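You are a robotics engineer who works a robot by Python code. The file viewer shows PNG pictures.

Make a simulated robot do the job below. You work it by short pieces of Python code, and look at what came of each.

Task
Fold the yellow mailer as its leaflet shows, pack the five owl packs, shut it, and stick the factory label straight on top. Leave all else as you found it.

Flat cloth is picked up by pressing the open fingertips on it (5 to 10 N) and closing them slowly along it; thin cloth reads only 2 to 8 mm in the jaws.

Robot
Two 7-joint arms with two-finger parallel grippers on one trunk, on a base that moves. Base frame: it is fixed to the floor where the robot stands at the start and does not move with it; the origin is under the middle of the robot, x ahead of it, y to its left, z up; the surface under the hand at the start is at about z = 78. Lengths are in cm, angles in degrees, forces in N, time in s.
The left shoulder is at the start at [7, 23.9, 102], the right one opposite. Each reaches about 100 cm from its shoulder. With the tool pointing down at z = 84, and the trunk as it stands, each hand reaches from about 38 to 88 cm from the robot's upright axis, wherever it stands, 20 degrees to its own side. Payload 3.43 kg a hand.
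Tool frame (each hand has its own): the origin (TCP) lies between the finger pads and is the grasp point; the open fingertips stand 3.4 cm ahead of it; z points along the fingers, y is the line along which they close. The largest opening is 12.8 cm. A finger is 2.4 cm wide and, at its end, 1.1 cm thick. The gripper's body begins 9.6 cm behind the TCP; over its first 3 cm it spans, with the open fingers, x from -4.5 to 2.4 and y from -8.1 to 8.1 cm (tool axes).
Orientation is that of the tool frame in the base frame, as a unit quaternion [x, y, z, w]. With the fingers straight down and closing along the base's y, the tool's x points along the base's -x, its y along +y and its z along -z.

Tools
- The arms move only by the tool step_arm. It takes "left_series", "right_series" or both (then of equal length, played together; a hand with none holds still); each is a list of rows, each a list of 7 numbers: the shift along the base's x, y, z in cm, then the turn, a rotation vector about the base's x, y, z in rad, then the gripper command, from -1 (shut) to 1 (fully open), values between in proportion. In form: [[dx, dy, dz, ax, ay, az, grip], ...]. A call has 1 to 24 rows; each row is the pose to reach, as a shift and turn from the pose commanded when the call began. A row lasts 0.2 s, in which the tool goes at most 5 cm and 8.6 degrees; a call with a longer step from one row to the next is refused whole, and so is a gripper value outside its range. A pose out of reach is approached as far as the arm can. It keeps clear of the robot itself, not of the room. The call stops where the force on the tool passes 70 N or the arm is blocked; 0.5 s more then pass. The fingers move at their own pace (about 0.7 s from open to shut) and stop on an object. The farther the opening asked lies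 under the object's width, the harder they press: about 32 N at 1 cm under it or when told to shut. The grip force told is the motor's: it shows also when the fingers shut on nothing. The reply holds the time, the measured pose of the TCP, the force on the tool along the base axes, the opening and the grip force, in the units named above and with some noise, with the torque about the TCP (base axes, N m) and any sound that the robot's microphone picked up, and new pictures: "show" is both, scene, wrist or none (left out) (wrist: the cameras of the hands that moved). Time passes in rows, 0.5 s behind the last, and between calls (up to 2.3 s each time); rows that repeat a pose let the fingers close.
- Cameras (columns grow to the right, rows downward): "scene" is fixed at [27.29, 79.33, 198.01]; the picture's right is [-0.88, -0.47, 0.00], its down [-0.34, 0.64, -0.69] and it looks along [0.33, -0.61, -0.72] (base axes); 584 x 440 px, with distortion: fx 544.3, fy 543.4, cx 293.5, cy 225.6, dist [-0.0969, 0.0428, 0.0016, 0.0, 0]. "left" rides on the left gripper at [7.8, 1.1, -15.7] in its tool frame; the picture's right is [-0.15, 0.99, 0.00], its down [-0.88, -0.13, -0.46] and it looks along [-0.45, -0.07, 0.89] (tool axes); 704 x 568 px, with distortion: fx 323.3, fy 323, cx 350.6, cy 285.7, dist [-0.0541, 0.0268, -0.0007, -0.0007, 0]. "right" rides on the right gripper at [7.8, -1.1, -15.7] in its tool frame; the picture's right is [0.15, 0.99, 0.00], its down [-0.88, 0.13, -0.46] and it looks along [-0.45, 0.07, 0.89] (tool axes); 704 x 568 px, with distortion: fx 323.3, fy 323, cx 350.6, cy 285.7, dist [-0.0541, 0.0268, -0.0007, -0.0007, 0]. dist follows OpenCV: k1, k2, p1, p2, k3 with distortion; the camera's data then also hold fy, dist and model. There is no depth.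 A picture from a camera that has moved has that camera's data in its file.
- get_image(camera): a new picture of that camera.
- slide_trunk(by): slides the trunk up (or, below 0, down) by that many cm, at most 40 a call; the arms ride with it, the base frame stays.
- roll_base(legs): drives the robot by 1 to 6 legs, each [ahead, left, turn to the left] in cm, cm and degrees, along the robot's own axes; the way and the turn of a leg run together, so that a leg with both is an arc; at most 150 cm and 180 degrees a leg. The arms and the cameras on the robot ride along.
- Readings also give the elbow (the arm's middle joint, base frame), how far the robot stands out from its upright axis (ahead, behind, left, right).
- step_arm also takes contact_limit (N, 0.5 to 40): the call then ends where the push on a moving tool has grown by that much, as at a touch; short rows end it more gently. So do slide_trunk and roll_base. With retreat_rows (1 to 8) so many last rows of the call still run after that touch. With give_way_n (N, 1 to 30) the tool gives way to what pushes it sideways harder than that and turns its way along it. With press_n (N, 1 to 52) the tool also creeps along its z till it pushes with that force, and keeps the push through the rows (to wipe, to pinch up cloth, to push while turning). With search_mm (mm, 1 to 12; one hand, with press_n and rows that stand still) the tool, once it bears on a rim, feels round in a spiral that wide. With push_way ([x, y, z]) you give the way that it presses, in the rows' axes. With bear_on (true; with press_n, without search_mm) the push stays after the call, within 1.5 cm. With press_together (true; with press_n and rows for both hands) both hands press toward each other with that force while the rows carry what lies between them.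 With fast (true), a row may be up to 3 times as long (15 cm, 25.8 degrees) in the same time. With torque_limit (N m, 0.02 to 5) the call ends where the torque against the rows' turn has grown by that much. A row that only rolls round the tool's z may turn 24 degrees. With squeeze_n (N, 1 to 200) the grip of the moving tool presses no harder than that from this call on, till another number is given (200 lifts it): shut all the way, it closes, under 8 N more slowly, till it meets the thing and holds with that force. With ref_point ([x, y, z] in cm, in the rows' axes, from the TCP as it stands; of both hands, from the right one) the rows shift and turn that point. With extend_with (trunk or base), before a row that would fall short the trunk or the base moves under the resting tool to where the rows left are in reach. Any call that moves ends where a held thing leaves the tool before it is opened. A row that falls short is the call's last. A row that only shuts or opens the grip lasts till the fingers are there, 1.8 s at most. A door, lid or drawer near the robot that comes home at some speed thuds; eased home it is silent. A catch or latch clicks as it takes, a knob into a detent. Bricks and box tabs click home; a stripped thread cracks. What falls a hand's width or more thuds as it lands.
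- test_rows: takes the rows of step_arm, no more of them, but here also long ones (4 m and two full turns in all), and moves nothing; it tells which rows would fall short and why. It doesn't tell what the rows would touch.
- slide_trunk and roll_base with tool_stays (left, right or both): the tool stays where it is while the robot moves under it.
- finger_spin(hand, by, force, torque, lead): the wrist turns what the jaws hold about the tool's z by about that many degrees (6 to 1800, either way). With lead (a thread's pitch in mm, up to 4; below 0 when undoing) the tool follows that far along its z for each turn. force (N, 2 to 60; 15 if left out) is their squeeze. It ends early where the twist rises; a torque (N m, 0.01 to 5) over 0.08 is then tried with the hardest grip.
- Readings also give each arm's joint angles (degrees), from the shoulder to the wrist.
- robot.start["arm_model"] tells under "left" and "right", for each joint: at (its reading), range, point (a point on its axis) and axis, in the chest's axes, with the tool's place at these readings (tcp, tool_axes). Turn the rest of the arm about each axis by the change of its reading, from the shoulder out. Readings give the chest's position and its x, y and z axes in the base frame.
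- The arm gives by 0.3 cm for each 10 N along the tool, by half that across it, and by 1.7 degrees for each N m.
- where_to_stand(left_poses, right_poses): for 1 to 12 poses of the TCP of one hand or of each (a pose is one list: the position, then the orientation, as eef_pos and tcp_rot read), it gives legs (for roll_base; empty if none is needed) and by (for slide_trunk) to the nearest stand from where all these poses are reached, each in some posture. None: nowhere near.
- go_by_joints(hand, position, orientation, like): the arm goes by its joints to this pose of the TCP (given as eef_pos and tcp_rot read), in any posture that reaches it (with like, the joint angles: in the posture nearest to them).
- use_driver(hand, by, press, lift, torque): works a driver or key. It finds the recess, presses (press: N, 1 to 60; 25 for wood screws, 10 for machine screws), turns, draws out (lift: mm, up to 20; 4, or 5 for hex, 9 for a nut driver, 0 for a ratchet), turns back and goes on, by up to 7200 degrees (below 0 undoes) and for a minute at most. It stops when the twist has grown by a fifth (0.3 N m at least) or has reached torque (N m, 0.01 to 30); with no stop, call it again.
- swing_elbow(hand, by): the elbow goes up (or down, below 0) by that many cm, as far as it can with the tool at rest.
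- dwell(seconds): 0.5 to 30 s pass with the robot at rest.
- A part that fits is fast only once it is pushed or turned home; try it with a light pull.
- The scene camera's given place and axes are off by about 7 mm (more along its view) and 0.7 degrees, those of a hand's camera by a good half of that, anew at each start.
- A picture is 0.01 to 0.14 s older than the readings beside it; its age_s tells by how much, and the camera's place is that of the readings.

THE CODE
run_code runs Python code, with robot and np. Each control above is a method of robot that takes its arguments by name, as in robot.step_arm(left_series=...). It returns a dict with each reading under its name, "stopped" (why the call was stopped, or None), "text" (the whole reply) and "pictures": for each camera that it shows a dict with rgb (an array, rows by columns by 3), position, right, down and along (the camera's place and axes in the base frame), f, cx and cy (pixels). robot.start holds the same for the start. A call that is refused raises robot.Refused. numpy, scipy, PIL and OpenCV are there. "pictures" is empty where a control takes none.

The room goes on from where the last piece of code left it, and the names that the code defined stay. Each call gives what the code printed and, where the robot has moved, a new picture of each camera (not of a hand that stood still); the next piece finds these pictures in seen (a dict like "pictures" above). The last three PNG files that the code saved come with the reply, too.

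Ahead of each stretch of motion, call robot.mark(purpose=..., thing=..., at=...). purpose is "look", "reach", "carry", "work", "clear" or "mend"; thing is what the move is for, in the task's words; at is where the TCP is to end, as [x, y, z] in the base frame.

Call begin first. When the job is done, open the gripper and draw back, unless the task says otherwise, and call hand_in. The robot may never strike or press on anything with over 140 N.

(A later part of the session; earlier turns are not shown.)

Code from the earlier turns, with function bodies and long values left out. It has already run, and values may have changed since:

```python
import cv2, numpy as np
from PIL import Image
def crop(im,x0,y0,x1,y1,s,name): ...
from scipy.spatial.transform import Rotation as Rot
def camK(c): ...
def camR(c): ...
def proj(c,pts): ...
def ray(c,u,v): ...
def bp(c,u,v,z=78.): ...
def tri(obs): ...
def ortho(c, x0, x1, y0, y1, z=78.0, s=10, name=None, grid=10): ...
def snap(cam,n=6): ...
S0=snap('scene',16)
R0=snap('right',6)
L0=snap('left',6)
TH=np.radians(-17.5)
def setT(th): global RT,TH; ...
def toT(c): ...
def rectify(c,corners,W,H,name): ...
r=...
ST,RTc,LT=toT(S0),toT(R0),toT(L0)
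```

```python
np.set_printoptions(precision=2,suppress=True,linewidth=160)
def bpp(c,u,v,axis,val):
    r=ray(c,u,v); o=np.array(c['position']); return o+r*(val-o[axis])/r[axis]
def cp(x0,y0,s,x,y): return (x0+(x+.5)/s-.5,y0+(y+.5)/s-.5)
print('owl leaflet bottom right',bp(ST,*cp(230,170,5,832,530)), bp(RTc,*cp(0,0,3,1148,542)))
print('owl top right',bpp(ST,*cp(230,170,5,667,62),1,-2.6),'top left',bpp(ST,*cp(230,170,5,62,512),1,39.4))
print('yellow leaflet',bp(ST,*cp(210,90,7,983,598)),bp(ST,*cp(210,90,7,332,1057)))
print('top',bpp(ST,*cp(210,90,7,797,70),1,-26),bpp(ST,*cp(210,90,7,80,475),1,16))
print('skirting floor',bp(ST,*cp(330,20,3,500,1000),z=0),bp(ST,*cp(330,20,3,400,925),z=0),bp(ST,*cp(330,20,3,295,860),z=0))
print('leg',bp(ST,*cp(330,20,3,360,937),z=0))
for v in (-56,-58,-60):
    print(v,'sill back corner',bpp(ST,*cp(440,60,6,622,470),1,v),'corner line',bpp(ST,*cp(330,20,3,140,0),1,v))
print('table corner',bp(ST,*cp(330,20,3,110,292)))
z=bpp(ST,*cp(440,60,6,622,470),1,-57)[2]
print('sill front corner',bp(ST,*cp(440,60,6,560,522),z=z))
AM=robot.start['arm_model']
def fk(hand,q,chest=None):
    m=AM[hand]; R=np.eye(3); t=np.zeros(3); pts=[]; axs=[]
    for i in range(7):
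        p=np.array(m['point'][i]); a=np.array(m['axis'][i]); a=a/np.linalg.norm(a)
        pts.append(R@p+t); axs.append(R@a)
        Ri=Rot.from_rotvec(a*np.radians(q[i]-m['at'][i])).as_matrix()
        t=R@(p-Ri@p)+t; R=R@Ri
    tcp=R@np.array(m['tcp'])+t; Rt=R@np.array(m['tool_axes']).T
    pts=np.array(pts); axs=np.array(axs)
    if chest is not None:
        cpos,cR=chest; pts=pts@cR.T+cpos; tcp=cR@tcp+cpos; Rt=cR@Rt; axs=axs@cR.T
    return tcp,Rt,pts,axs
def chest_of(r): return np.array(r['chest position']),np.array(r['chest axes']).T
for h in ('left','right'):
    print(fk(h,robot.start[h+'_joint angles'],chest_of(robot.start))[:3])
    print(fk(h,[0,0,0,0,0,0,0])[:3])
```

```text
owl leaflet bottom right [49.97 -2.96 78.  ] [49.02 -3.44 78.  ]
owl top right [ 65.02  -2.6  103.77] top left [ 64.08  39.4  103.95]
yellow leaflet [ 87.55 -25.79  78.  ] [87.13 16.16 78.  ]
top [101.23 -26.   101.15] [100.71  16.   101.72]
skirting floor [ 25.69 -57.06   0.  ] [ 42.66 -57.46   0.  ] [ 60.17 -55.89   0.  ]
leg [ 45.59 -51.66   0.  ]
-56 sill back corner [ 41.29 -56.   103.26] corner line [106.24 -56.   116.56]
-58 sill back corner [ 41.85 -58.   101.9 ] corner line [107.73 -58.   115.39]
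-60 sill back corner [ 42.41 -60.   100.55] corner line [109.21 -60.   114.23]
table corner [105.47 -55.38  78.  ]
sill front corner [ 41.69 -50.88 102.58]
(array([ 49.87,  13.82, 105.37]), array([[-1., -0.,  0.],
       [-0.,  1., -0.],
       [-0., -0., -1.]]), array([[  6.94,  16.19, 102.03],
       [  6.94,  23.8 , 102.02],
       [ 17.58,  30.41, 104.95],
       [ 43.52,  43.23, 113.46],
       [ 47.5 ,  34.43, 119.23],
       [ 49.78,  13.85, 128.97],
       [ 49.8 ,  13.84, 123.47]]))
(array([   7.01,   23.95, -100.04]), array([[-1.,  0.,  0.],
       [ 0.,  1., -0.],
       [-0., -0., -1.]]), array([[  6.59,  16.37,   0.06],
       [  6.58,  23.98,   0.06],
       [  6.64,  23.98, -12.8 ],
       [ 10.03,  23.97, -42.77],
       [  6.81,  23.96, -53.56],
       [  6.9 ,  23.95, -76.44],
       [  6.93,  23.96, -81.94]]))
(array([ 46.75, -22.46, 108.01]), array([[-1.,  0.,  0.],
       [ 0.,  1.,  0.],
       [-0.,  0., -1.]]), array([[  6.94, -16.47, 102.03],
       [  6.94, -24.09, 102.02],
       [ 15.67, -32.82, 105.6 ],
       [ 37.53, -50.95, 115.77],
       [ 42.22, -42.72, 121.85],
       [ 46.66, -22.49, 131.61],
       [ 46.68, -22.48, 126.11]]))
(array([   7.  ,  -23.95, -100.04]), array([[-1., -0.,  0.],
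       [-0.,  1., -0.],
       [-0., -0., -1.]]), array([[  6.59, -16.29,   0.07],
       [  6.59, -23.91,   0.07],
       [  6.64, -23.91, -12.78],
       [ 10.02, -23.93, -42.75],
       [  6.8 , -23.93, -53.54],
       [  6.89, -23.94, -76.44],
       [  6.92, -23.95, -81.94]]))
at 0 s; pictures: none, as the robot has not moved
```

```python
from scipy.optimize import least_squares
def Rz(d): return Rot.from_euler('z',d,degrees=True).as_matrix()
def Ry(d): return Rot.from_euler('y',d,degrees=True).as_matrix()
def Rx(d): return Rot.from_euler('x',d,degrees=True).as_matrix()
def frame(z,x):
    z=np.array(z,float); z/=np.linalg.norm(z); x=np.array(x,float); x=x-z*(x@z); x/=np.linalg.norm(x)
    return np.stack([x,np.cross(z,x),z],1)
LIM=np.array(AM['left']['range'])
def chestT(u,v,h,zs): return (np.array([u,v,zs]),Rz(h))
def jac(hand,q,ch):
    p,R,pts,axs=fk(hand,q,ch)
    J=np.vstack([np.cross(axs,p-pts).T,axs.T*20]); return p,R,pts,J
def ikstep(hand,q,ch,pt,Rt,iters=30,null=None,clip=True):
    q=np.array(q,float)
    for i in range(iters):
        p,R,pts,J=jac(hand,q,ch)
        e=np.r_[pt-p,20*Rot.from_matrix(Rt@R.T).as_rotvec()]
        if np.linalg.norm(e)<0.02 and (null is None or i>3): break
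        n=np.linalg.norm(e); 
        if n>6: e=e*6/n
        act=np.ones(7)
        for k in range(3):
            Ja=J*act
            dq=Ja.T@np.linalg.solve(Ja@Ja.T+0.3*np.eye(6),e)
            qn=q+np.degrees(dq)
            bad=((qn<LIM[:,0])|(qn>LIM[:,1]))&(act>0)
            if not bad.any() or not clip: break
            act[bad]=0
        q=np.clip(qn,LIM[:,0],LIM[:,1]) if clip else qn
    p,R,pts,J=jac(hand,q,ch)
    return q,np.linalg.norm(np.r_[pt-p,20*Rot.from_matrix(Rt@R.T).as_rotvec()]),pts
def allsol(hand,ch,pt,Rt,n=24):
    # analytic-ish sweep over the elbow's swivel
    out=[]
    w=pt-23.6*Rt[:,2]; s=ch[0]+ch[1]@np.array([6.59,23.95 if hand=='left' else -23.95,0])
    d=np.linalg.norm(w-s)
    if d>76.3: return out
    ax=(w-s)/d; l1,l2=42.97,33.8
    a=(l1**2-l2**2+d*d)/(2*d); r=np.sqrt(max(l1**2-a*a,0))
    dn=np.array([0,0,-1.])+ax*ax[2]
    if np.linalg.norm(dn)<0.3:
        dn=-ch[1][:,0]; dn=dn-ax*(dn@ax)
    dn/=np.linalg.norm(dn); o=np.cross(ax,dn)*(1 if hand=='left' else -1)
    for sw in np.arange(-30,181,15):
        el=s+a*ax+r*(np.cos(np.radians(sw))*dn+np.sin(np.radians(sw))*o)
        f=(w-el)/l2
        out.append((sw,el,np.degrees(np.arccos(f@Rt[:,2]))))
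    return out
C0=np.array([48.45,-31.3,78.])
def poseA(th,ucrease,L,v=-34):
    R=Ry(th)@frame([1,0,0],[0,-1,0])
    return np.array([ucrease,v,78.3])-L*R[:,2],R
for (u0,v0,h,zs) in [(0,0,0,135),(-5,-3,0,140),(-8,-3,0,140),(-10,-3,-10,140),(-5,-3,-10,145),(-12,-3,-10,130)]:
    ch=chestT(u0,v0,h,zs); print((u0,v0,h,zs))
    for nm,(p,R) in {'grasp':poseA(0,55.2,20.4),'deep0':poseA(0,48.7,13.9),'deep60':poseA(60,48.7,13.9),'deep115':poseA(115,48.7,13.9),'deep125':poseA(125,48.7,13.9),'fw0':poseA(0,35.2,5),'fw90':poseA(90,35.2,5),'fw115':poseA(115,35.2,5)}.items():
        so=allsol('right',ch,p,R)
        ok=[s for s in so if s[2]<113 and s[0]>=0]
        print('  ',nm,(ok[0][0],ok[0][1],round(ok[0][2])) if ok else None)
```

```text
(0, 0, 0, 135)
   grasp (np.int64(0), array([-15.5 , -30.38,  98.71]), 38)
   deep0 (np.int64(0), array([-15.5 , -30.38,  98.71]), 38)
   deep60 (np.int64(0), array([  4.06, -22.86,  92.12]), 95)
   deep115 (np.int64(75), array([ 35.14, -50.14, 116.4 ]), 105)
   deep125 (np.int64(75), array([ 39.05, -44.93, 116.22]), 111)
   fw0 (np.int64(0), array([-18.47, -30.04, 100.63]), 42)
   fw90 (np.int64(30), array([  4.05, -39.77,  95.13]), 110)
   fw115 (np.int64(60), array([ 18.48, -51.68, 104.4 ]), 111)
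(-5, -3, 0, 140)
   grasp (np.int64(0), array([-14.31, -31.48, 100.34]), 41)
   deep0 (np.int64(0), array([-14.31, -31.48, 100.34]), 41)
   deep60 (np.int64(0), array([ -0.03, -26.55,  97.06]), 85)
   deep115 (np.int64(45), array([ 31.75, -42.09, 113.4 ]), 112)
   deep125 (np.int64(0), array([ 37.44, -30.63, 116.6 ]), 112)
   fw0 (np.int64(0), array([-17.56, -31.32, 101.78]), 44)
   fw90 (np.int64(0), array([  3.55, -27.36,  97.08]), 107)
   fw115 (np.int64(45), array([ 15.99, -46.75, 104.69]), 112)
(-8, -3, 0, 140)
   grasp (np.int64(0), array([-15.01, -31.58,  99.5 ]), 39)
   deep0 (np.int64(0), array([-15.01, -31.58,  99.5 ]), 39)
   deep60 (np.int64(0), array([ -0.18, -27.23,  97.05]), 85)
   deep115 (np.int64(30), array([ 30.92, -37.12, 113.58]), 113)
   deep125 None
   fw0 (np.int64(0), array([-18.47, -31.43, 100.82]), 42)
   fw90 (np.int64(0), array([  3.37, -27.87,  97.31]), 106)
   fw115 (np.int64(45), array([ 15.7 , -45.96, 105.47]), 111)
(-10, -3, -10, 140)
   grasp (np.int64(0), array([-15.04, -25.28,  97.74]), 39)
   deep0 (np.int64(0), array([-15.04, -25.28,  97.74]), 39)
   deep60 (np.int64(0), array([ -0.75, -28.88,  97.61]), 83)
   deep115 None
   deep125 None
   fw0 (np.int64(0), array([-19.67, -28.12,  98.74]), 39)
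   fw90 (np.int64(0), array([  2.84, -29.27,  98.36]), 105)
   fw115 (np.int64(45), array([ 15.25, -44.24, 107.62]), 108)
(-5, -3, -10, 145)
   grasp (np.int64(0), array([-11.32, -28.62, 102.92]), 48)
   deep0 (np.int64(0), array([-11.32, -28.62, 102.92]), 48)
   deep60 (np.int64(0), array([ -2.11, -27.84, 102.03]), 76)
   deep115 (np.int64(0), array([ 31.63, -30.93, 119.31]), 103)
   deep125 None
   fw0 (np.int64(0), array([-14.87, -28.44, 103.81]), 51)
   fw90 (np.int64(0), array([  2.16, -28.53, 102.31]), 98)
   fw115 (np.int64(0), array([ 13.77, -29.79, 105.35]), 113)
(-12, -3, -10, 130)
   grasp (np.int64(0), array([-19.71, -24.71,  88.33]), 24)
   deep0 (np.int64(0), array([-19.71, -24.71,  88.33]), 24)
   deep60 (np.int64(0), array([  4.12, -29.91,  89.36]), 100)
   deep115 None
   deep125 None
   fw0 (np.int64(0), array([-23.15, -22.54,  89.53]), 28)
   fw90 (np.int64(45), array([  7.11, -50.27,  97.49]), 106)
   fw115 (np.int64(60), array([ 17.37, -49.72, 104.86]), 111)
at 0 s; pictures: none, as the robot has not moved
```

```python
def ik_el(hand,ch,pt,Rt,el,q0=None):
    best=None
    seeds=[q0] if q0 is not None else []
    seeds+=[[30,10,0,80,a,b,c] for a in (0,) for b in (70,-70) for c in (-90,90)]+[[30,10,0,80,a,60,0] for a in (-90,90)]
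    for s in seeds:
        def f(q):
            p,R,pts,_=fk(hand,q,ch)
            return np.r_[p-pt,20*Rot.from_matrix(Rt@R.T).as_rotvec(),0.05*(pts[3]-el)]
        r=least_squares(f,np.clip(s,LIM[:,0]+1,LIM[:,1]-1),bounds=(LIM[:,0],LIM[:,1]),max_nfev=60)
        if best is None or r.cost<best.cost-1e-3: best=r
        if r.cost<0.005: break
    q=best.x; p,R,pts,_=fk(hand,q,ch)
    return q,np.linalg.norm(best.fun[:6]),pts[3]
def tipPose(tip,z,x):
    R=frame(z,x); return np.array(tip,float)-3.4*R[:,2],R
cb=np.array([41.7,-31,78.]); cb2=np.array([41.7,-17,78.])
s30,c30=0.5,0.866
keysL={'fe':tipPose(cb+[-8.5,15.5,2.5],[0,0,-1],[-1,0,0]),'be':tipPose(cb+[8.5,15.5,2.5],[0,-s30,-c30],[-1,0,0]),
'rod':tipPose(cb+[-5,15.5,-1.5],[0.6,-0.6,-0.5],[-1,0,-1]),'top':tipPose(cb+[-1,8.5,8],[0,0,-1],[-1,0,0]),'sq':tipPose(cb+[-1,10.3,1.5],[0,0,-1],[-1,0,0]),'sq2':tipPose(cb2+[-1,10.3,1.5],[0,0,-1],[-1,0,0])}
keysR={'grasp':poseA(0,55.2,20.4),'deep115':poseA(115,48.5,13.9),'fw90':poseA(90,35,5),'fw115':poseA(115,35,5),
'fe':tipPose(cb2+[-8.5,-15.5,2.5],[0,0,-1],[-1,0,0]),'be':tipPose(cb2+[8.5,-15.5,2.5],[0,s30,-c30],[-1,0,0]),'rod':tipPose(cb2+[-5,-15.5,-1.5],[0.8,0.3,-0.5],[-1,0,-1])}
for st in [(-5,-3,-6,142),(-7,-5,0,142)]:
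    ch=chestT(*st); print(st)
    for hand,keys in (('left',keysL),('right',keysR)):
        for nm,(p,R) in keys.items():
            ok=[s for s in allsol(hand,ch,p,R) if s[2]<113 and s[0]>=15]
            if not ok: print(hand,nm,None); continue
            q,e,el=ik_el(hand,ch,p,R,ok[0][1])
            print(' ',hand,nm,ok[0][0],np.round(q),round(e,2),el)
```

```text
(-5, -3, -6, 142)
  left fe 15 [  19.   -1.  -58.   93. -164.  104. -113.] 0.01 [ 19.22  14.83 102.2 ]
  left be 15 [  22.    1.  -31.   78. -144.   79. -145.] 0.0 [ 22.47  17.35 103.34]
  left rod 15 [  -3.   16.  -56.   93.  149.   25. -107.] 0.0 [  4.77  29.34 100.09]
  left top 15 [  28.  -12.  -52.   79. -164.  106. -118.] 0.0 [ 24.32   6.41 106.74]
  left sq 15 [  26.  -10.  -54.   74. -164.   97. -119.] 0.0 [ 23.39   8.33 105.55]
  left sq2 15 [  16.    2.  -41.   93.   12. -104.   49.] 0.0 [ 18.05  17.91 101.49]
  right grasp 15 [-21.  12. -11.  74.  14.  38. -94.] 0.0 [-13.33 -34.75 101.58]
  right deep115 15 [  46.   11.  -30.   50. -148.  115.  100.] 0.02 [ 30.83 -37.52 114.96]
  right fw90 15 [   0.   11.   -6.  108.   11. -107.  -86.] 0.0 [  1.92 -35.48  99.96]
  right fw115 45 [  24.   25.  -37.   84. -135.  113.  116.] 0.0 [ 15.56 -45.94 106.97]
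  right fe 15 [  -2.   11.   -8.  112.   11. -109.    6.] 0.0 [  0.36 -35.31  99.85]
  right be 15 [ 23.  13.  -0.  70.  42. -98.  -7.] 0.0 [ 17.06 -39.26 104.89]
  right rod 15 [-21.  -2.  20.  97.  66. -47. -65.] 0.0 [-13.49 -25.82 101.01]
(-7, -5, 0, 142)
  left fe 15 [  20.   -4.  -59.   90. -164.  103. -119.] 0.01 [ 16.19  13.35 102.83]
  left be 15 [  26.   -3.  -33.   70. -142.   78. -150.] 0.0 [ 21.16  15.28 105.08]
  left rod 15 [  -0.   15.  -56.   91.  164.   21. -122.] 0.01 [ 1.26 27.19 99.91]
  left top 15 [  30.  -15.  -53.   74. -164.  104. -123.] 0.0 [ 21.79   5.09 107.99]
  left sq 15 [  28.  -13.  -55.   68. -164.   95. -124.] 0.0 [ 20.86   6.68 106.8 ]
  left sq2 15 [  21.    1.  -46.   87. -164.  101. -133.] 0.01 [ 17.17  17.31 102.88]
  right grasp 15 [ -22.   12.  -11.   75.   24.   40. -101.] 0.0 [-12.86 -37.38 101.83]
  right deep115 30 [  45.   16.  -29.   53. -143.  115.  103.] 0.01 [ 31.04 -39.34 114.72]
  right fw90 15 [  -1.   11.   -2.  109.   11. -107.  -84.] 0.0 [  2.02 -36.76  99.9 ]
  right fw115 45 [  21.   27.  -32.   85. -135.  113.  118.] 0.0 [ 16.01 -47.1  106.78]
  right fe 15 [  -3.   11.   -4.  113.   11. -109.    8.] 0.0 [  0.51 -36.67  99.82]
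  right be 15 [ 20.  15.   5.  73.  42. -98.  -5.] 0.0 [ 16.88 -40.15 104.38]
  right rod 15 [-23.  -4.  24.  98.  66. -45. -64.] 0.0 [-13.99 -27.08 101.35]
at 0 s; pictures: none, as the robot has not moved
```

```python
last=dict(robot.start); cmd={}; grip={'left':1.,'right':1.}; LOG=[]
def poseT(r,h): return RT.T@np.array(r[h+'_eef_pos']), RT.T@Rot.from_quat(r[h+'_tcp_rot']).as_matrix()
def sync(*hs):
    for h in hs or ('left','right'): cmd[h]=poseT(last,h)
def chT(r=None):
    c=chest_of(r or last); return RT.T@c[0],RT.T@c[1]
def upd(r,quiet=False):
    last.update({k:v for k,v in r.items() if k!='pictures'}); LOG.append({k:v for k,v in r.items() if k!='pictures'})
    if quiet and not r['stopped']: return r
    known=('stopped','text','clock','pictures','trunk travel left (down, up)','robot x, y, heading','stands out','chest position','chest axes')
    print('t',r.get('clock'),'stopped:',r['stopped'],{k:v for k,v in r.items() if k not in known and not k.startswith(('left_','right_'))})
    for h in ('left','right'):
        if h+'_eef_pos' in r:
            p,R=poseT(r,h)
            print(' ',h,'tip',p+3.4*R[:,2],'z',R[:,2],'F',RT.T@np.array(r[h+'_contact_force']),'M',RT.T@np.array(r[h+'_moment']),'w',r[h+'_gripper_width'],r[h+'_grip_force'],'el',RT.T@np.array(r[h+'_elbow']),'q',np.round(r[h+'_joint angles']).astype(int))
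    return r
def mark(purpose,thing,atT): robot.mark(purpose=purpose,thing=thing,at=[round(float(x),1) for x in RT@np.array(atT,float)])
sync()
mark('reach','yellow mailer',[34.8,-34.5,78.2])
r=upd(robot.roll_base(legs=[[-5.2,-2.7,-23]],tool_stays='right'))
print(r['text']); print(chT())
```

```text
t 6.3 stopped: None {}
  left tip [ 46.55   5.42 101.63] z [-0.   -0.02 -1.  ] F [ 0.75  8.94 -0.7 ] M [-0.88  0.11  0.22] w 12.78 0.0 el [ 42.82  35.99 113.28] q [105  32 -66 107 -66 114 -96]
  right tip [ 51.58  -7.84 104.28] z [-0.    0.02 -1.  ] F [-0.22 -9.61  0.4 ] M [ 0.72 -0.03  0.38] w 12.66 0.0 el [ 38.7  -36.06 117.37] q [ 110   10  -72   81  -72  112 -126]
clock: 6.3
left_eef_pos: [46.06, -8.75, 105.03]
left_tcp_rot: [0.2, 0.98, -0.012, -0.003]
left_contact_force: [3.4, 8.3, -0.7]
left_moment: [-0.81, 0.37, 0.22]
left_gripper_width: 12.78
left_grip_force: 0.0
left_joint angles: [104.9, 31.8, -65.8, 106.9, -66.5, 114.2, -96.2]
left_elbow: [51.66, 21.45, 113.28]
right_eef_pos: [46.82, -23.06, 107.68]
right_tcp_rot: [0.0, 1.0, 0.01, 0.002]
right_contact_force: [-3.1, -9.1, 0.4]
right_moment: [0.68, -0.25, 0.38]
right_gripper_width: 12.66
right_grip_force: 0.0
right_joint angles: [109.6, 10.1, -71.9, 81.3, -72.3, 112.1, -125.6]
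right_elbow: [26.06, -46.03, 117.37]
trunk travel left (down, up): [-50.1, 43.9]
robot x, y, heading: [-5.68, -1.61, -23.5]
stands out: [61.7, 29.9, 52.0, 36.2]
chest position: [-5.24, -1.66, 102.01]
chest axes: [[0.9164, -0.4003, -0.0046], [0.4003, 0.9164, -0.0007], [0.0045, -0.0012, 1.0]]
(array([ -4.5 ,  -3.16, 102.01]), array([[ 0.99,  0.11,  0.  ],
       [-0.11,  0.99,  0.  ],
       [-0.  , -0.  ,  1.  ]]))
at 6 s; pictures: scene, right, left
```

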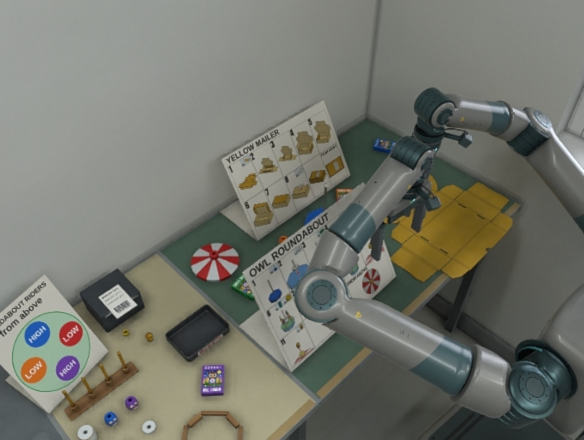

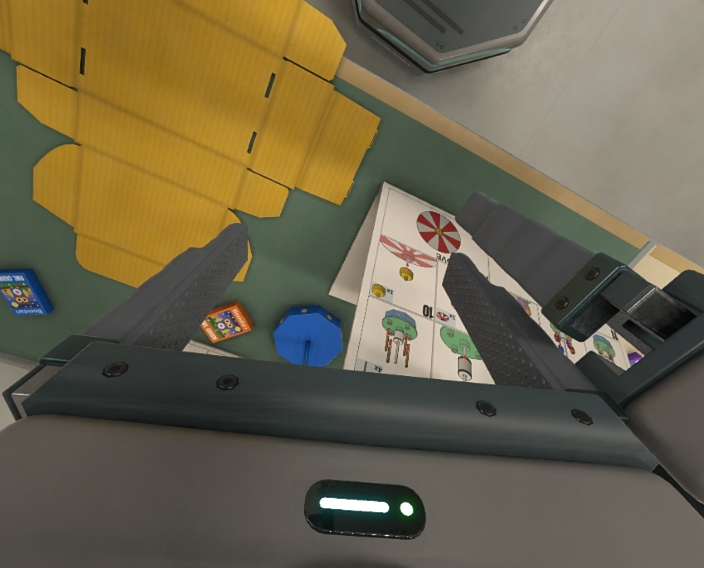

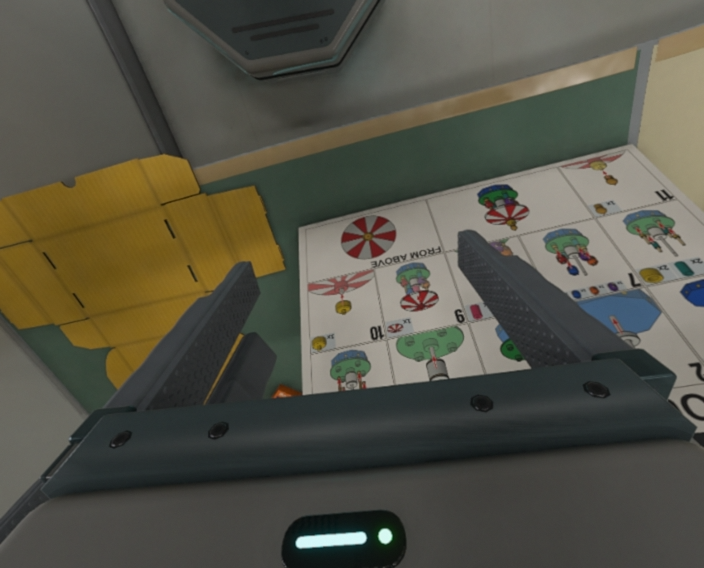

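```python
from scipy.spatial.transform import Slerp
def mkrows(h,poses,grips):
    p0,R0=cmd[h]; rows=[]
    for (p,R),g in zip(poses,grips):
        rows.append([float(x) for x in np.r_[RT@(p-p0),RT@Rot.from_matrix(R@R0.T).as_rotvec(),g]])
    return rows
def gw(w): return float(np.clip(w/6.4-1,-1,1))
def go(left=None,right=None,gl=None,gr=None,quiet=False,test=False,**kw):
    ser={}; d={'left':(left,gl),'right':(right,gr)}
    n=max(len(left or []),len(right or [])); ends={}
    for h,(ps,g) in d.items():
        if ps is None: continue
        ps=list(ps)+[ps[-1]]*(n-len(ps))
        if g is None: g=grip[h]
        g=[g]*n if np.isscalar(g) else list(g)+[g[-1]]*(n-len(g))
        ser[h+'_series']=mkrows(h,ps,g); ends[h]=(ps[-1],g[-1])
    if test:
        t=robot.test_rows(**ser)['text']; print('test:',t); return t
    r=upd(robot.step_arm(**ser,**kw),quiet)
    for h,(pe,g) in ends.items():
        cmd[h]=(np.array(pe[0]),np.array(pe[1])); grip[h]=g
        pm,Rm=poseT(r,h)
        if r['stopped'] or 'press_n' in kw or 'give_way_n' in kw or 'short' in r['text']: sync(h); print('  synced',h, r['text'][:300] if 'short' in r['text'] else '')
    return r
def ease(n):
    # trapezoid-like timing, n steps
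    if n<=2: return np.arange(1,n+1)/n
    w=np.ones(n); w[0]=w[-1]=0.55
    return np.cumsum(w)/w.sum()
def curve(keys,v=4.0,w=8.0,n=None,smooth=True):
    # keys: list of (p,R); smooth spline through them, resampled to rows
    from scipy.interpolate import PchipInterpolator
    from scipy.spatial.transform import RotationSpline
    ps=np.array([k[0] for k in keys],float); Rs=Rot.from_matrix([k[1] for k in keys])
    seg=[max(np.linalg.norm(ps[i+1]-ps[i])/v,np.degrees((Rs[i+1]*Rs[i].inv()).magnitude())/w,1e-3) for i in range(len(keys)-1)]
    t=np.r_[0,np.cumsum(seg)]; tt=np.linspace(0,t[-1],600)
    P_=PchipInterpolator(t,ps)(tt) if (smooth and len(keys)>2) else np.stack([np.interp(tt,t,ps[:,i]) for i in range(3)],1)
    R_=Slerp(t,Rs)(tt)
    ds=np.maximum(np.linalg.norm(np.diff(P_,axis=0),axis=1)/v,np.degrees((R_[1:]*R_[:-1].inv()).magnitude())/w)+1e-9
    s=np.r_[0,np.cumsum(ds)]
    if n is None: n=max(1,int(np.ceil(s[-1]+(0.9 if s[-1]>2 else 0))))
    ts=np.interp(ease(n)*s[-1],s,tt)
    Pn=np.stack([np.interp(ts,tt,P_[:,i]) for i in range(3)],1); Rn=Slerp(t,Rs)(np.clip(ts,0,t[-1])).as_matrix()
    return list(zip(Pn,Rn))
sync()
p,R=cmd['right']
mark('mend','hands touching: part them',p+[-2,-9,0])
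r=go(right=curve([(p,R),(p+[-2,-9,0],Rz(8)@frame([0,0,-1],R[:,0]))],v=3.5))
```

```text
t 8.2 stopped: None {"right joints allow a turn about the tool's z of": [340.0, -30.0]}
  left tip [ 46.62   5.32 101.7 ] z [-0. -0. -1.] F [-0.3   1.27  0.3 ] M [ 0.01 -0.04  0.01] w 12.78 0.1 el [ 42.97  35.38 113.38] q [105  31 -66 106 -66 115 -96]
  right tip [ 49.8  -16.86 104.44] z [ 0.   -0.02 -1.  ] F [ 0.2   0.38 -0.1 ] M [ 0.03 -0.03  0.01] w 12.8 0.0 el [ 32.62 -44.87 122.95] q [ 121   22  -90   90  -61  102 -140]
at 8 s; pictures: scene, right
```

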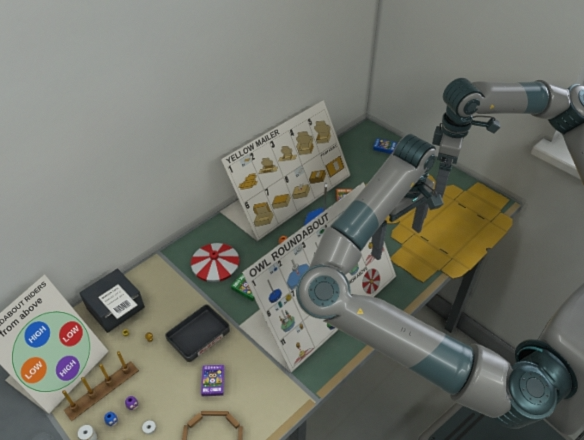

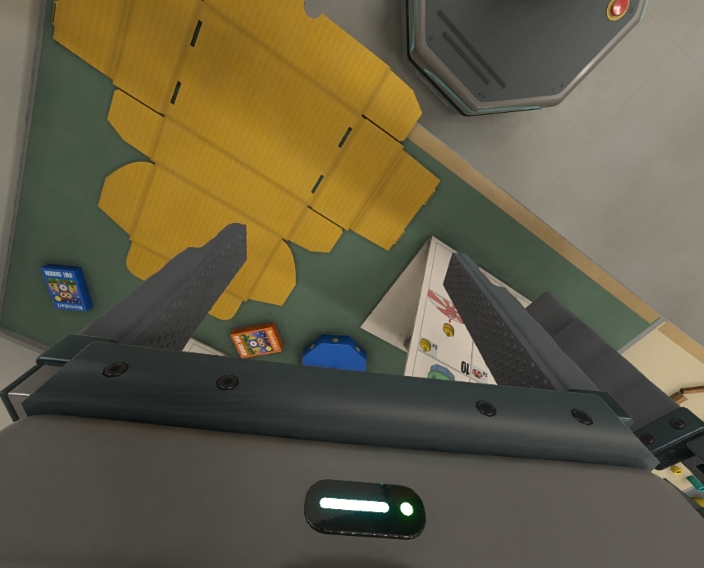

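```python
S1=snap('scene',12); R1=snap('right',6); L1=snap('left',6)
def withtool(c,h,r=None):
    d=toT(c); d['name']=h
    if h!='scene': d['tool']=poseT(r or last,h)
    return d
VIEW={'S0':withtool(S0,'scene'),'R0':withtool(R0,'right',robot.start),'L0':withtool(L0,'left',robot.start),'S1':withtool(S1,'scene'),'R1':withtool(R1,'right'),'L1':withtool(L1,'left')}
ortho(VIEW['R1'],30,108,-64,6,s=16,name='a.png',grid=5,z=78.2)
ortho(VIEW['L1'],30,108,-64,6,s=16,name='b.png',grid=5,z=78.2)
```

```text
at 8 s; pictures: a.png, b.png
```

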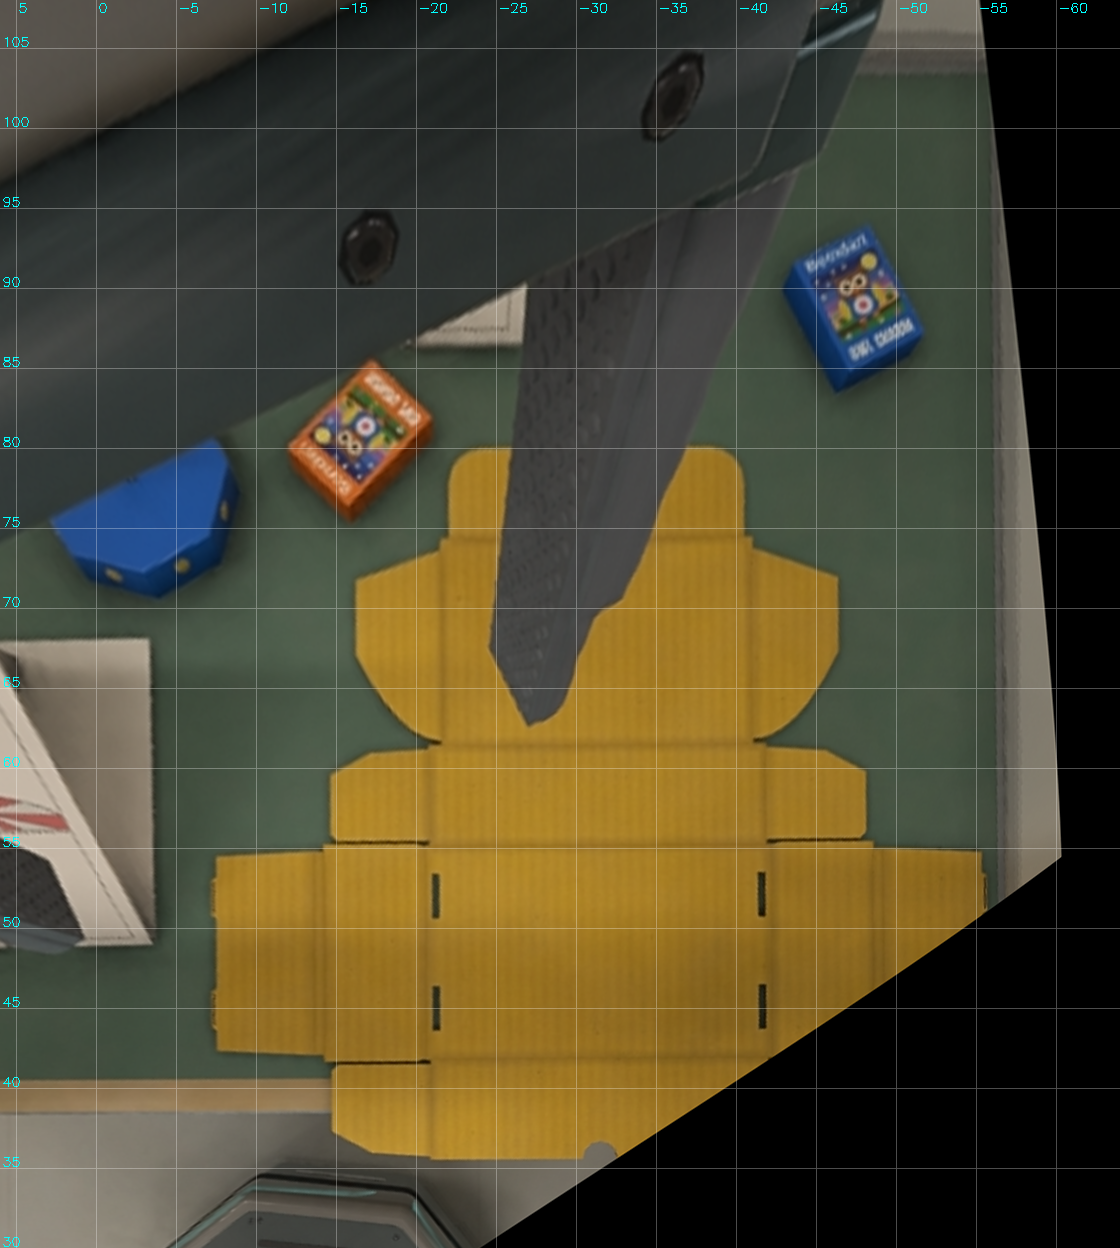

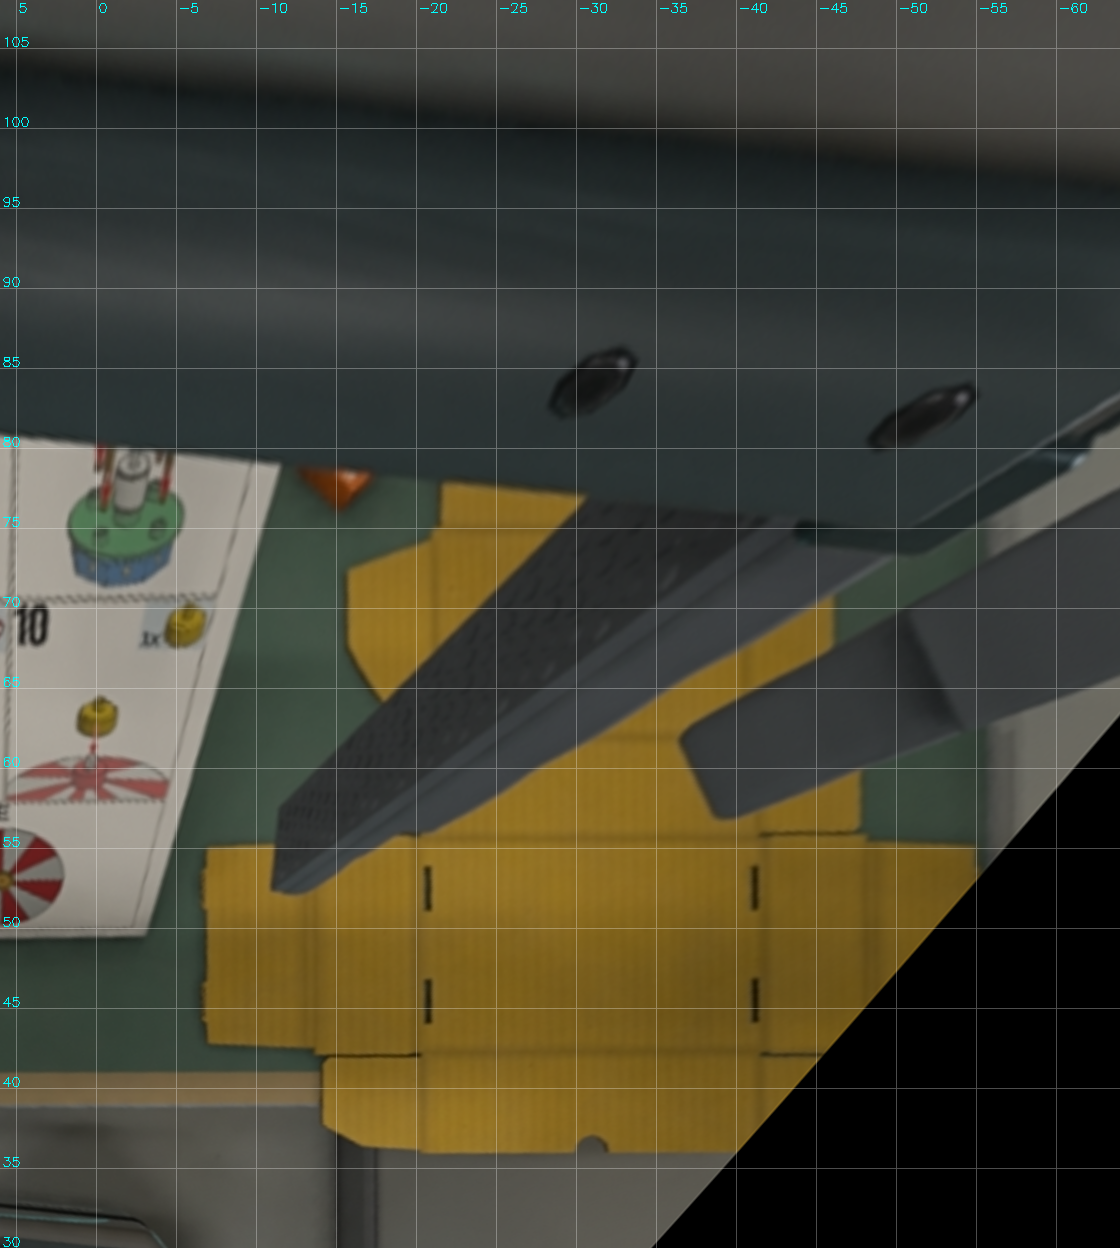

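```python
CAL={k:np.zeros(6) for k in ('scene','left','right')}
def corr(c,cal=None):
    x=(cal or CAL)[c['name']]; d=dict(c); M=camR(c).T
    U,_,Vt=np.linalg.svd(M); M=U@Vt
    d['position']=c['position']+M@x[:3]; M=M@Rot.from_rotvec(np.radians(x[3:])).as_matrix()
    d['right'],d['down'],d['along']=M.T; return d
def patch(c,p,half,s=16):
    return ortho(c,p[0]-half,p[0]+half,p[1]-half,p[1]+half,z=p[2],s=s,grid=0)
def feat(im):
    im=im.astype(np.float32); g=(im[...,0]+0.3*im[...,1]); return cv2.GaussianBlur(g,(0,0),2.0)
def match(cref,c,p,half=1.8,rng=1.8,s=16):
    a=feat(patch(cref,p,half,s)); b=feat(patch(c,p,half+rng,s))
    m=cv2.matchTemplate(b,a,cv2.TM_CCOEFF_NORMED); _,sc,_,(x,y)=cv2.minMaxLoc(m)
    if not(0<x<m.shape[1]-1 and 0<y<m.shape[0]-1): return None,0
    dx=(m[y,x-1]-m[y,x+1])/(2*(m[y,x-1]-2*m[y,x]+m[y,x+1])); dy=(m[y-1,x]-m[y+1,x])/(2*(m[y-1,x]-2*m[y,x]+m[y+1,x]))
    q=np.array([p[0]+rng-(y+dy)/s,p[1]+rng-(x+dx)/s,p[2]]); return q,sc
px=[(436,895),(436,1008),(762,894),(762,1006),(217,857),(217,1050),(332,1130),(356,579),(838,578),(866,770),(981,852),(600,1142),(153,943),(330,845),(868,840),(430,742),(760,742),(328,1064),(738,455),(455,457),(148,640)]
FP=[np.array([108-y/16,6-x/16,78.2]) for x,y in px]
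FP[12][2]=FP[20][2]=78.1
OBS=[]
for i,p in enumerate(FP):
    OBS.append(('R1',i,proj(VIEW['R1'],p)[0])); line=f'{i} {p[:2]}'
    for k in ('R0','L0','L1','S0','S1'):
        q,sc=match(VIEW['R1'],VIEW[k],p)
        if q is not None and sc>(0.8 if i<4 else 0.93):
            uv=proj(VIEW[k],q)[0]; H_,W_=VIEW[k]['rgb'].shape[:2]
            if 6<uv[0]<W_-6 and 6<uv[1]<H_-6: OBS.append((k,i,uv)); line+=f' {k}{(q-p)[:2]}'
    print(line)
```

```text
0 [ 52.06 -21.25] R0[-0.05  0.1 ] L1[0.46 0.5 ] S0[0.8  1.16] S1[0.84 1.18]
1 [ 45.   -21.25] R0[-0.02  0.08] L1[0.44 0.51] S0[0.87 1.18] S1[0.83 1.2 ]
2 [ 52.12 -41.62] R0[-0.01  0.14] L1[0.39 0.44] S0[0.78 1.28] S1[0.78 1.27]
3 [ 45.12 -41.62] L1[0.38 0.47] S0[0.89 1.31] S1[0.8  1.31]
4 [54.44 -7.56] R0[-0.07  0.09] L1[0.54 0.54] S0[0.8  0.55]
5 [42.38 -7.56] R0[-0.03  0.07] L0[0.45 0.34] L1[0.48 0.58] S0[0.88 1.1 ] S1[0.89 1.07]
6 [ 37.38 -14.75] R0[-0.02  0.07] L1[0.49 0.52] S0[0.88 1.13] S1[0.83 1.16]
7 [ 71.81 -16.25] L1[0.67 0.47]
8 [ 71.88 -46.38] R0[-0.05  0.17]
9 [ 59.88 -48.12] R0[0.01 0.16] S0[0.85 1.29] S1[0.85 1.29]
10 [ 54.75 -55.31] S0[0.87 1.29] S1[0.86 1.41]
11 [ 36.62 -31.5 ]
12 [49.06 -3.56] R0[-0.07 -0.21]
13 [ 55.19 -14.62] R0[-0.05  0.11] L0[0.55 0.22] S0[0.84 1.15] S1[0.84 1.15]
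14 [ 55.5  -48.25] R0[-0.03  0.27] L1[0.39 0.37] S0[0.8  1.28] S1[0.81 1.3 ]
15 [ 61.62 -20.88] R0[-0.1   0.07] S0[0.86 1.14]
16 [ 61.62 -41.5 ] R0[-0.01  0.17] S0[0.8  1.31]
17 [ 41.5 -14.5] R0[-0.05  0.06] L1[0.44 0.54] S1[0.82 1.16]
18 [ 79.56 -40.12] R0[-0.06  0.18] S0[0.88 1.04]
19 [ 79.44 -22.44]
20 [68.   -3.25] R0[-0.09  0.11]
at 8 s; pictures: none, as the robot has not moved
```

```python
bad={('S0',4),('R0',12),('S0',18)}
OBS=[o for o in OBS if (o[0],o[1]) not in bad]
def bundle(OBS,FP,planar,verbose=True):
    names=['scene','left','right']; keys=sorted({o[0] for o in OBS if VIEW[o[0]]['name']!='scene'})
    n=len(FP); FPa=np.array(FP); pl=np.array([i in planar for i in range(n)])
    byv={}
    for k,i,uv in OBS: byv.setdefault(k,([],[])); byv[k][0].append(i); byv[k][1].append(uv)
    def unpack(x):
        cal={nm:x[6*j:6*j+6] for j,nm in enumerate(names)}; z=x[18]; pts=x[19:19+3*n].reshape(n,3).copy(); e=x[19+3*n:].reshape(-1,6)
        return cal,z,pts,e
    def f(x):
        cal,z,pts,e=unpack(x); res=[]
        for k,(ii,uv) in byv.items():
            cc=dict(cal)
            if k in keys: cc[VIEW[k]['name']]=cal[VIEW[k]['name']]+e[keys.index(k)]
            res.append(((proj(corr(VIEW[k],cc),pts[ii])-np.array(uv))/0.4).ravel())
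        res+=[cal['scene']/[.5,.5,1,.45,.45,.45],cal['left']/[.25,.25,.4,.27,.27,.27],cal['right']/[.25,.25,.4,.27,.27,.27],[(z-78.2)/0.5],(pts[pl,2]-z)/0.03,((pts-FPa)/5).ravel(),(e/[.03,.03,.03,.06,.06,.06]).ravel()]
        return np.concatenate(res)
    x0=np.r_[np.concatenate([CAL[k] for k in names]),78.2,FPa.ravel(),np.zeros(6*len(keys))]
    r=least_squares(f,x0,loss='soft_l1'); cal,z,pts,e=unpack(r.x)
    sd=np.sqrt(np.diag(np.linalg.inv(r.jac.T@r.jac)))
    if verbose: print(cal,'z',z,'sd z',sd[18],'sd p0',sd[19:22],'cost',r.cost,len(OBS))
    return cal,z,pts
cal,zb,pts=bundle(OBS,FP,set(range(21))-{12,20}); CAL.update(cal)
print(pts[:4],pts[:4].mean(0))
im=ortho(corr(VIEW['R1']),33,83,-58,-5,s=24,name='a.png',grid=1,z=zb)
```

```text
{'scene': array([ 0.04, -0.02,  0.08,  0.09,  0.25,  0.02]), 'left': array([-0.19, -0.  ,  0.18, -0.  ,  0.02, -0.02]), 'right': array([ 0.2 ,  0.44,  0.19, -0.18, -0.23,  0.08])} z 78.26146582164913 sd z 0.29244327069781567 sd p0 [0.23 0.22 0.29] cost 8.158497234162024 71
[[ 52.53 -20.87  78.26]
 [ 45.48 -20.85  78.26]
 [ 52.54 -41.24  78.26]
 [ 45.55 -41.2   78.26]] [ 49.02 -31.04  78.26]
at 8 s; pictures: a.png
```

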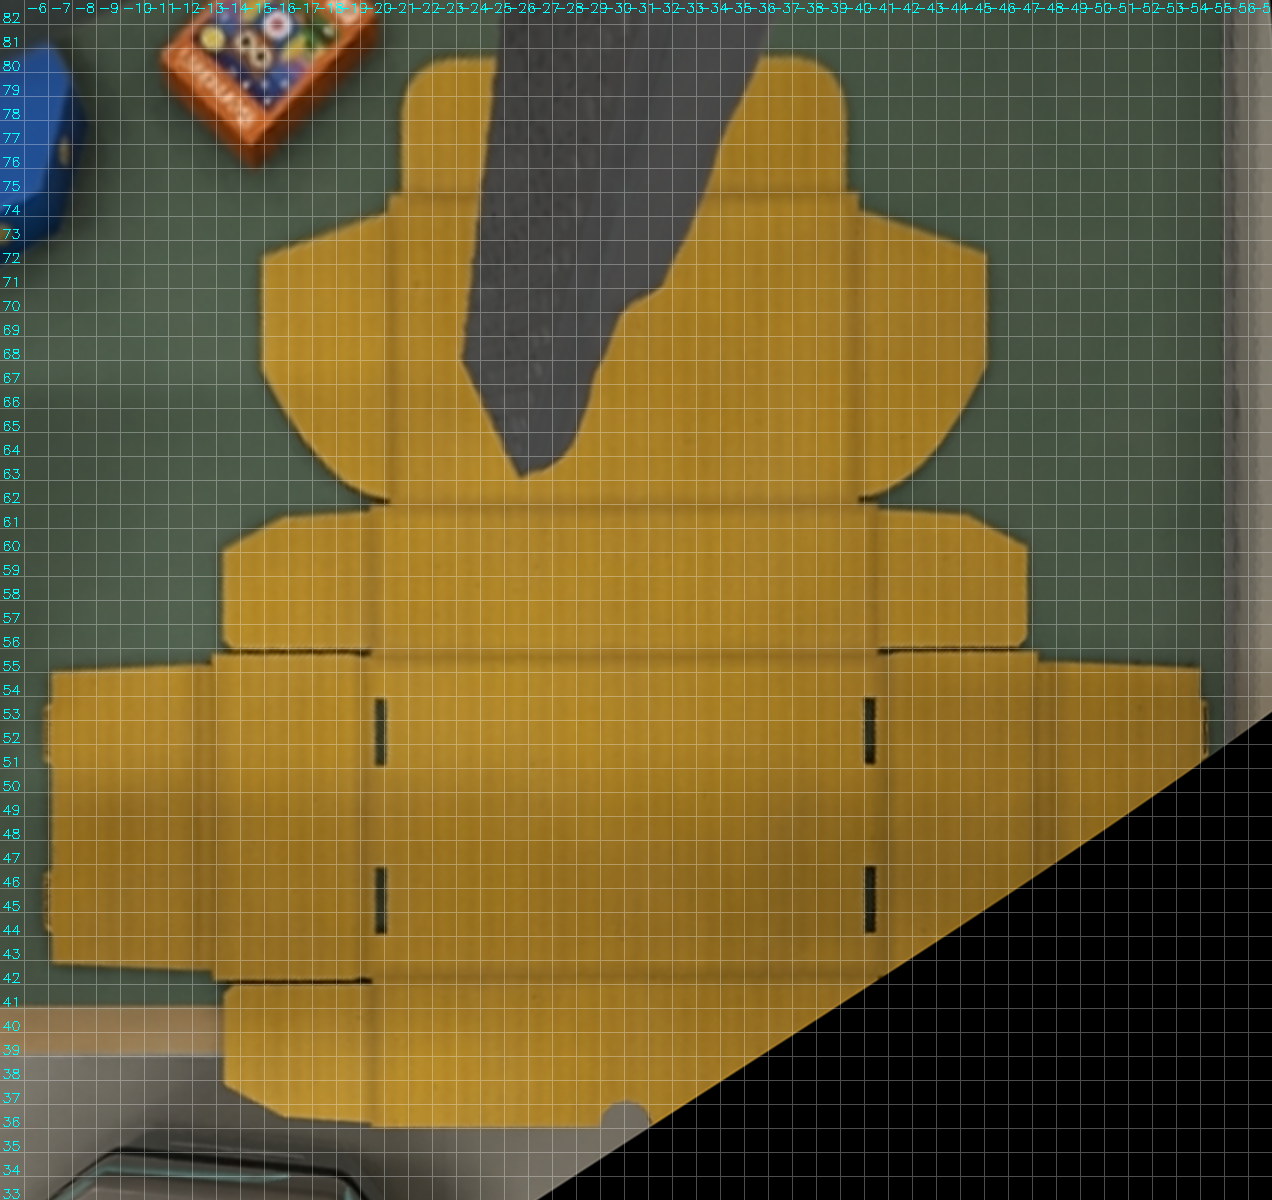

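```python
from scipy.spatial import cKDTree
ZT=78.05; UE=39.0
def boxpts(lo,hi,d=1.0):
    ax=[np.linspace(l,h,max(2,int(np.ceil((h-l)/d))+1)) for l,h in zip(lo,hi)]
    G=np.stack(np.meshgrid(*ax,indexing='ij'),-1).reshape(-1,3)
    m=np.zeros(len(G),bool)
    for i in range(3): m|=(G[:,i]==ax[i][0])|(G[:,i]==ax[i][-1])
    return G[m]
def cylpts(a,b,r,d=1.5):
    a=np.array(a,float);b=np.array(b,float);L=np.linalg.norm(b-a);z=(b-a)/L
    F=frame(z,[1,0.3,0.1] if abs(z[0])<0.8 else [0,1,0]); an=np.linspace(0,2*np.pi,int(2*np.pi*r/d)+1)[:-1]
    ring=r*(np.outer(np.cos(an),F[:,0])+np.outer(np.sin(an),F[:,1]))
    return np.concatenate([a+z*t+ring for t in np.linspace(0,L,int(L/d)+2)])
def sphpts(c,r,n=150):
    i=np.arange(n)+.5; ph=np.arccos(1-2*i/n); th=np.pi*(1+5**.5)*i
    return np.array(c)+r*np.stack([np.cos(th)*np.sin(ph),np.sin(th)*np.sin(ph),np.cos(ph)],1)
_body=np.concatenate([boxpts([-4.5,-8.1,-12.6],[2.4,8.1,-9.6]),boxpts([-4.5,-6.5,-17],[3,6.5,-12.6],1.3),cylpts([0,0,-17],[0,0,-23.6],5),sphpts([0,0,-23.6],6.3)])
def fingerpts(w):
    out=[]
    for s in (1,-1):
        f=boxpts([-1.2,0,-9.6],[1.2,1,3.4],0.5); th=np.interp(f[:,2],[-9.6,-2,3.4],[2.2,1.7,1.1]); f[:,1]=s*(w/2+f[:,1]*th); out.append(f)
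    return np.concatenate(out)
def handpts(h,p,R,w,part='all'):
    s=1 if h=='left' else -1
    cam=np.concatenate([boxpts([6,s*1.1-2.3,-19.5],[10.8,s*1.1+2.3,-15]),boxpts([4,-1,-20],[8,1,-17.5])])
    A={'all':[_body,cam,fingerpts(w)],'body':[_body,cam],'fingers':[fingerpts(w)]}[part]
    return np.concatenate(A)@R.T+p
def armpts(pts):
    return np.concatenate([cylpts(pts[1],pts[3],6.3,2),sphpts(pts[3],7.7),cylpts(pts[3],pts[5],5.5,2)])
def sdbox(P_,lo,hi):
    d=np.maximum(np.array(lo)-P_,P_-np.array(hi)); return np.linalg.norm(np.maximum(d,0),axis=1)+np.minimum(d.max(1),0)
def leafpts(u0,v0,v1):
    s=np.linspace(0,1,31); vs=np.linspace(v0,v1,43)
    a=[[u0+15*t,v,78+25.8*t] for t in s for v in vs]+[[u0+t*19,v,78.3] for t in s[::2] for v in vs]
    return np.array(a)
OBST={'owlleaf':cKDTree(leafpts(49.4,-3.1,39.2)),'yleaf':cKDTree(leafpts(86.9,-26.2,16)),'pole':cKDTree(np.concatenate([cylpts([78,-2,78],[78,-2,81],6),cylpts([78,-2,81],[78,-2,96],.5,.7)]))}
def roomclear(P_):
    d={'table':sdbox(P_,[UE,-56,ZT-4],[105,200,ZT]).min(),'wall':(P_[:,1]+57).min(),'back':(106-P_[:,0]).min(),'sill':sdbox(P_,[-100,-60,97],[42.5,-50.5,104]).min()}
    for k,t in OBST.items(): d[k]=t.query(P_)[0].min()
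    return d
def state_pts(h,r=None):
    r=r or last; p,R=poseT(r,h); pts=fk(h,r[h+'_joint angles'],chT(r))[2]
    return np.concatenate([handpts(h,p,R,r[h+'_gripper_width']),armpts(pts)])
def fmt(d,lim=6): return {k:round(float(v),1) for k,v in d.items() if v<lim}
def check_joint(h,q0,q1,ch,other=None,n=12,w=12.8,extra=None):
    ot=cKDTree(other) if other is not None else None
    for t in np.linspace(0,1,n+1):
        q=np.array(q0)*(1-t)+np.array(q1)*t; p,R,pts,_=fk(h,q,ch)
        A=np.concatenate([handpts(h,p,R,w),armpts(pts)]); d=roomclear(A)
        if ot is not None: d['other']=ot.query(A)[0].min()
        if extra is not None: d['box']=cKDTree(extra).query(A)[0].min()
        print(round(t,2),'tip',p+3.4*R[:,2],'z',R[:,2],'el',pts[3],fmt(d,10))
ch=chT(); ch=(ch[0]+[0,0,40],ch[1])
RA0=frame([1,0,0],[0,-1,0])
for tip,pit in (([33,-33,86],5),):
    R=Ry(pit)@RA0; p=np.array(tip)-3.4*R[:,2]
    so=[s for s in allsol('right',ch,p,R) if s[0]==0][0]
    q1,e,el=ik_el('right',ch,p,R,so[1],[-21,12,-11,74,14,38,-94]); print(q1,e,el)
    check_joint('right',last['right_joint angles'],q1,ch,state_pts('left'))
```

```text
[-35.29   3.98   2.76 100.63 -18.17  21.06 -68.6 ] 7.834827035366762e-05 [-22.84 -28.48 105.27]
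0.0 tip [ 49.15 -16.74 144.69] z [ 0.01 -0.02 -1.  ] el [ 32.63 -44.68 163.31] {'wall': 4.7}
0.08 tip [ 47.22  -9.29 138.52] z [-0.18  0.22 -0.96] el [ 36.81 -44.05 155.4 ] {'wall': 5.3, 'other': 7.8}
0.17 tip [ 44.29  -2.77 134.9 ] z [-0.36  0.44 -0.82] el [ 39.17 -43.28 146.71] {'wall': 6.1, 'other': 4.1}
0.25 tip [ 41.65   2.31 133.68] z [-0.5   0.63 -0.59] el [ 39.56 -42.34 137.66] {'wall': 7.1, 'other': 1.9}
0.33 tip [ 40.37   5.5  134.08] z [-0.56  0.78 -0.29] el [ 37.94 -41.23 128.69] {'wall': 8.2, 'other': 1.1}
0.42 tip [ 41.01   6.53 134.88] z [-0.51  0.86  0.04] el [ 34.36 -39.96 120.25] {'wall': 9.4, 'other': 1.4}
0.5 tip [ 43.48   5.33 134.68] z [-0.35  0.88  0.33] el [ 28.97 -38.54 112.78] {'sill': 7.2, 'other': 1.5}
0.58 tip [ 47.02   2.   132.26] z [-0.09  0.83  0.55] el [ 22.   -36.98 106.67] {'sill': 6.2, 'other': 0.5}
0.67 tip [ 50.31  -3.17 126.88] z [0.22 0.72 0.65] el [ 13.78 -35.33 102.25] {'sill': 7.6, 'other': 1.2}
0.75 tip [ 51.8   -9.75 118.5 ] z [0.53 0.57 0.62] el [  4.73 -33.61  99.79] {'sill': 9.3, 'other': 5.8}
0.83 tip [ 50.   -17.26 107.88] z [0.79 0.39 0.47] el [ -4.73 -31.86  99.45] {}
0.92 tip [ 43.85 -25.16  96.42] z [0.96 0.2  0.22] el [-14.08 -30.14 101.29] {'table': 8.4}
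1.0 tip [ 33. -33.  86.] z [ 1.    0.   -0.09] el [-22.84 -28.48 105.27] {'table': 6.7, 'sill': 8.7}
at 8 s; pictures: none, as the robot has not moved
```

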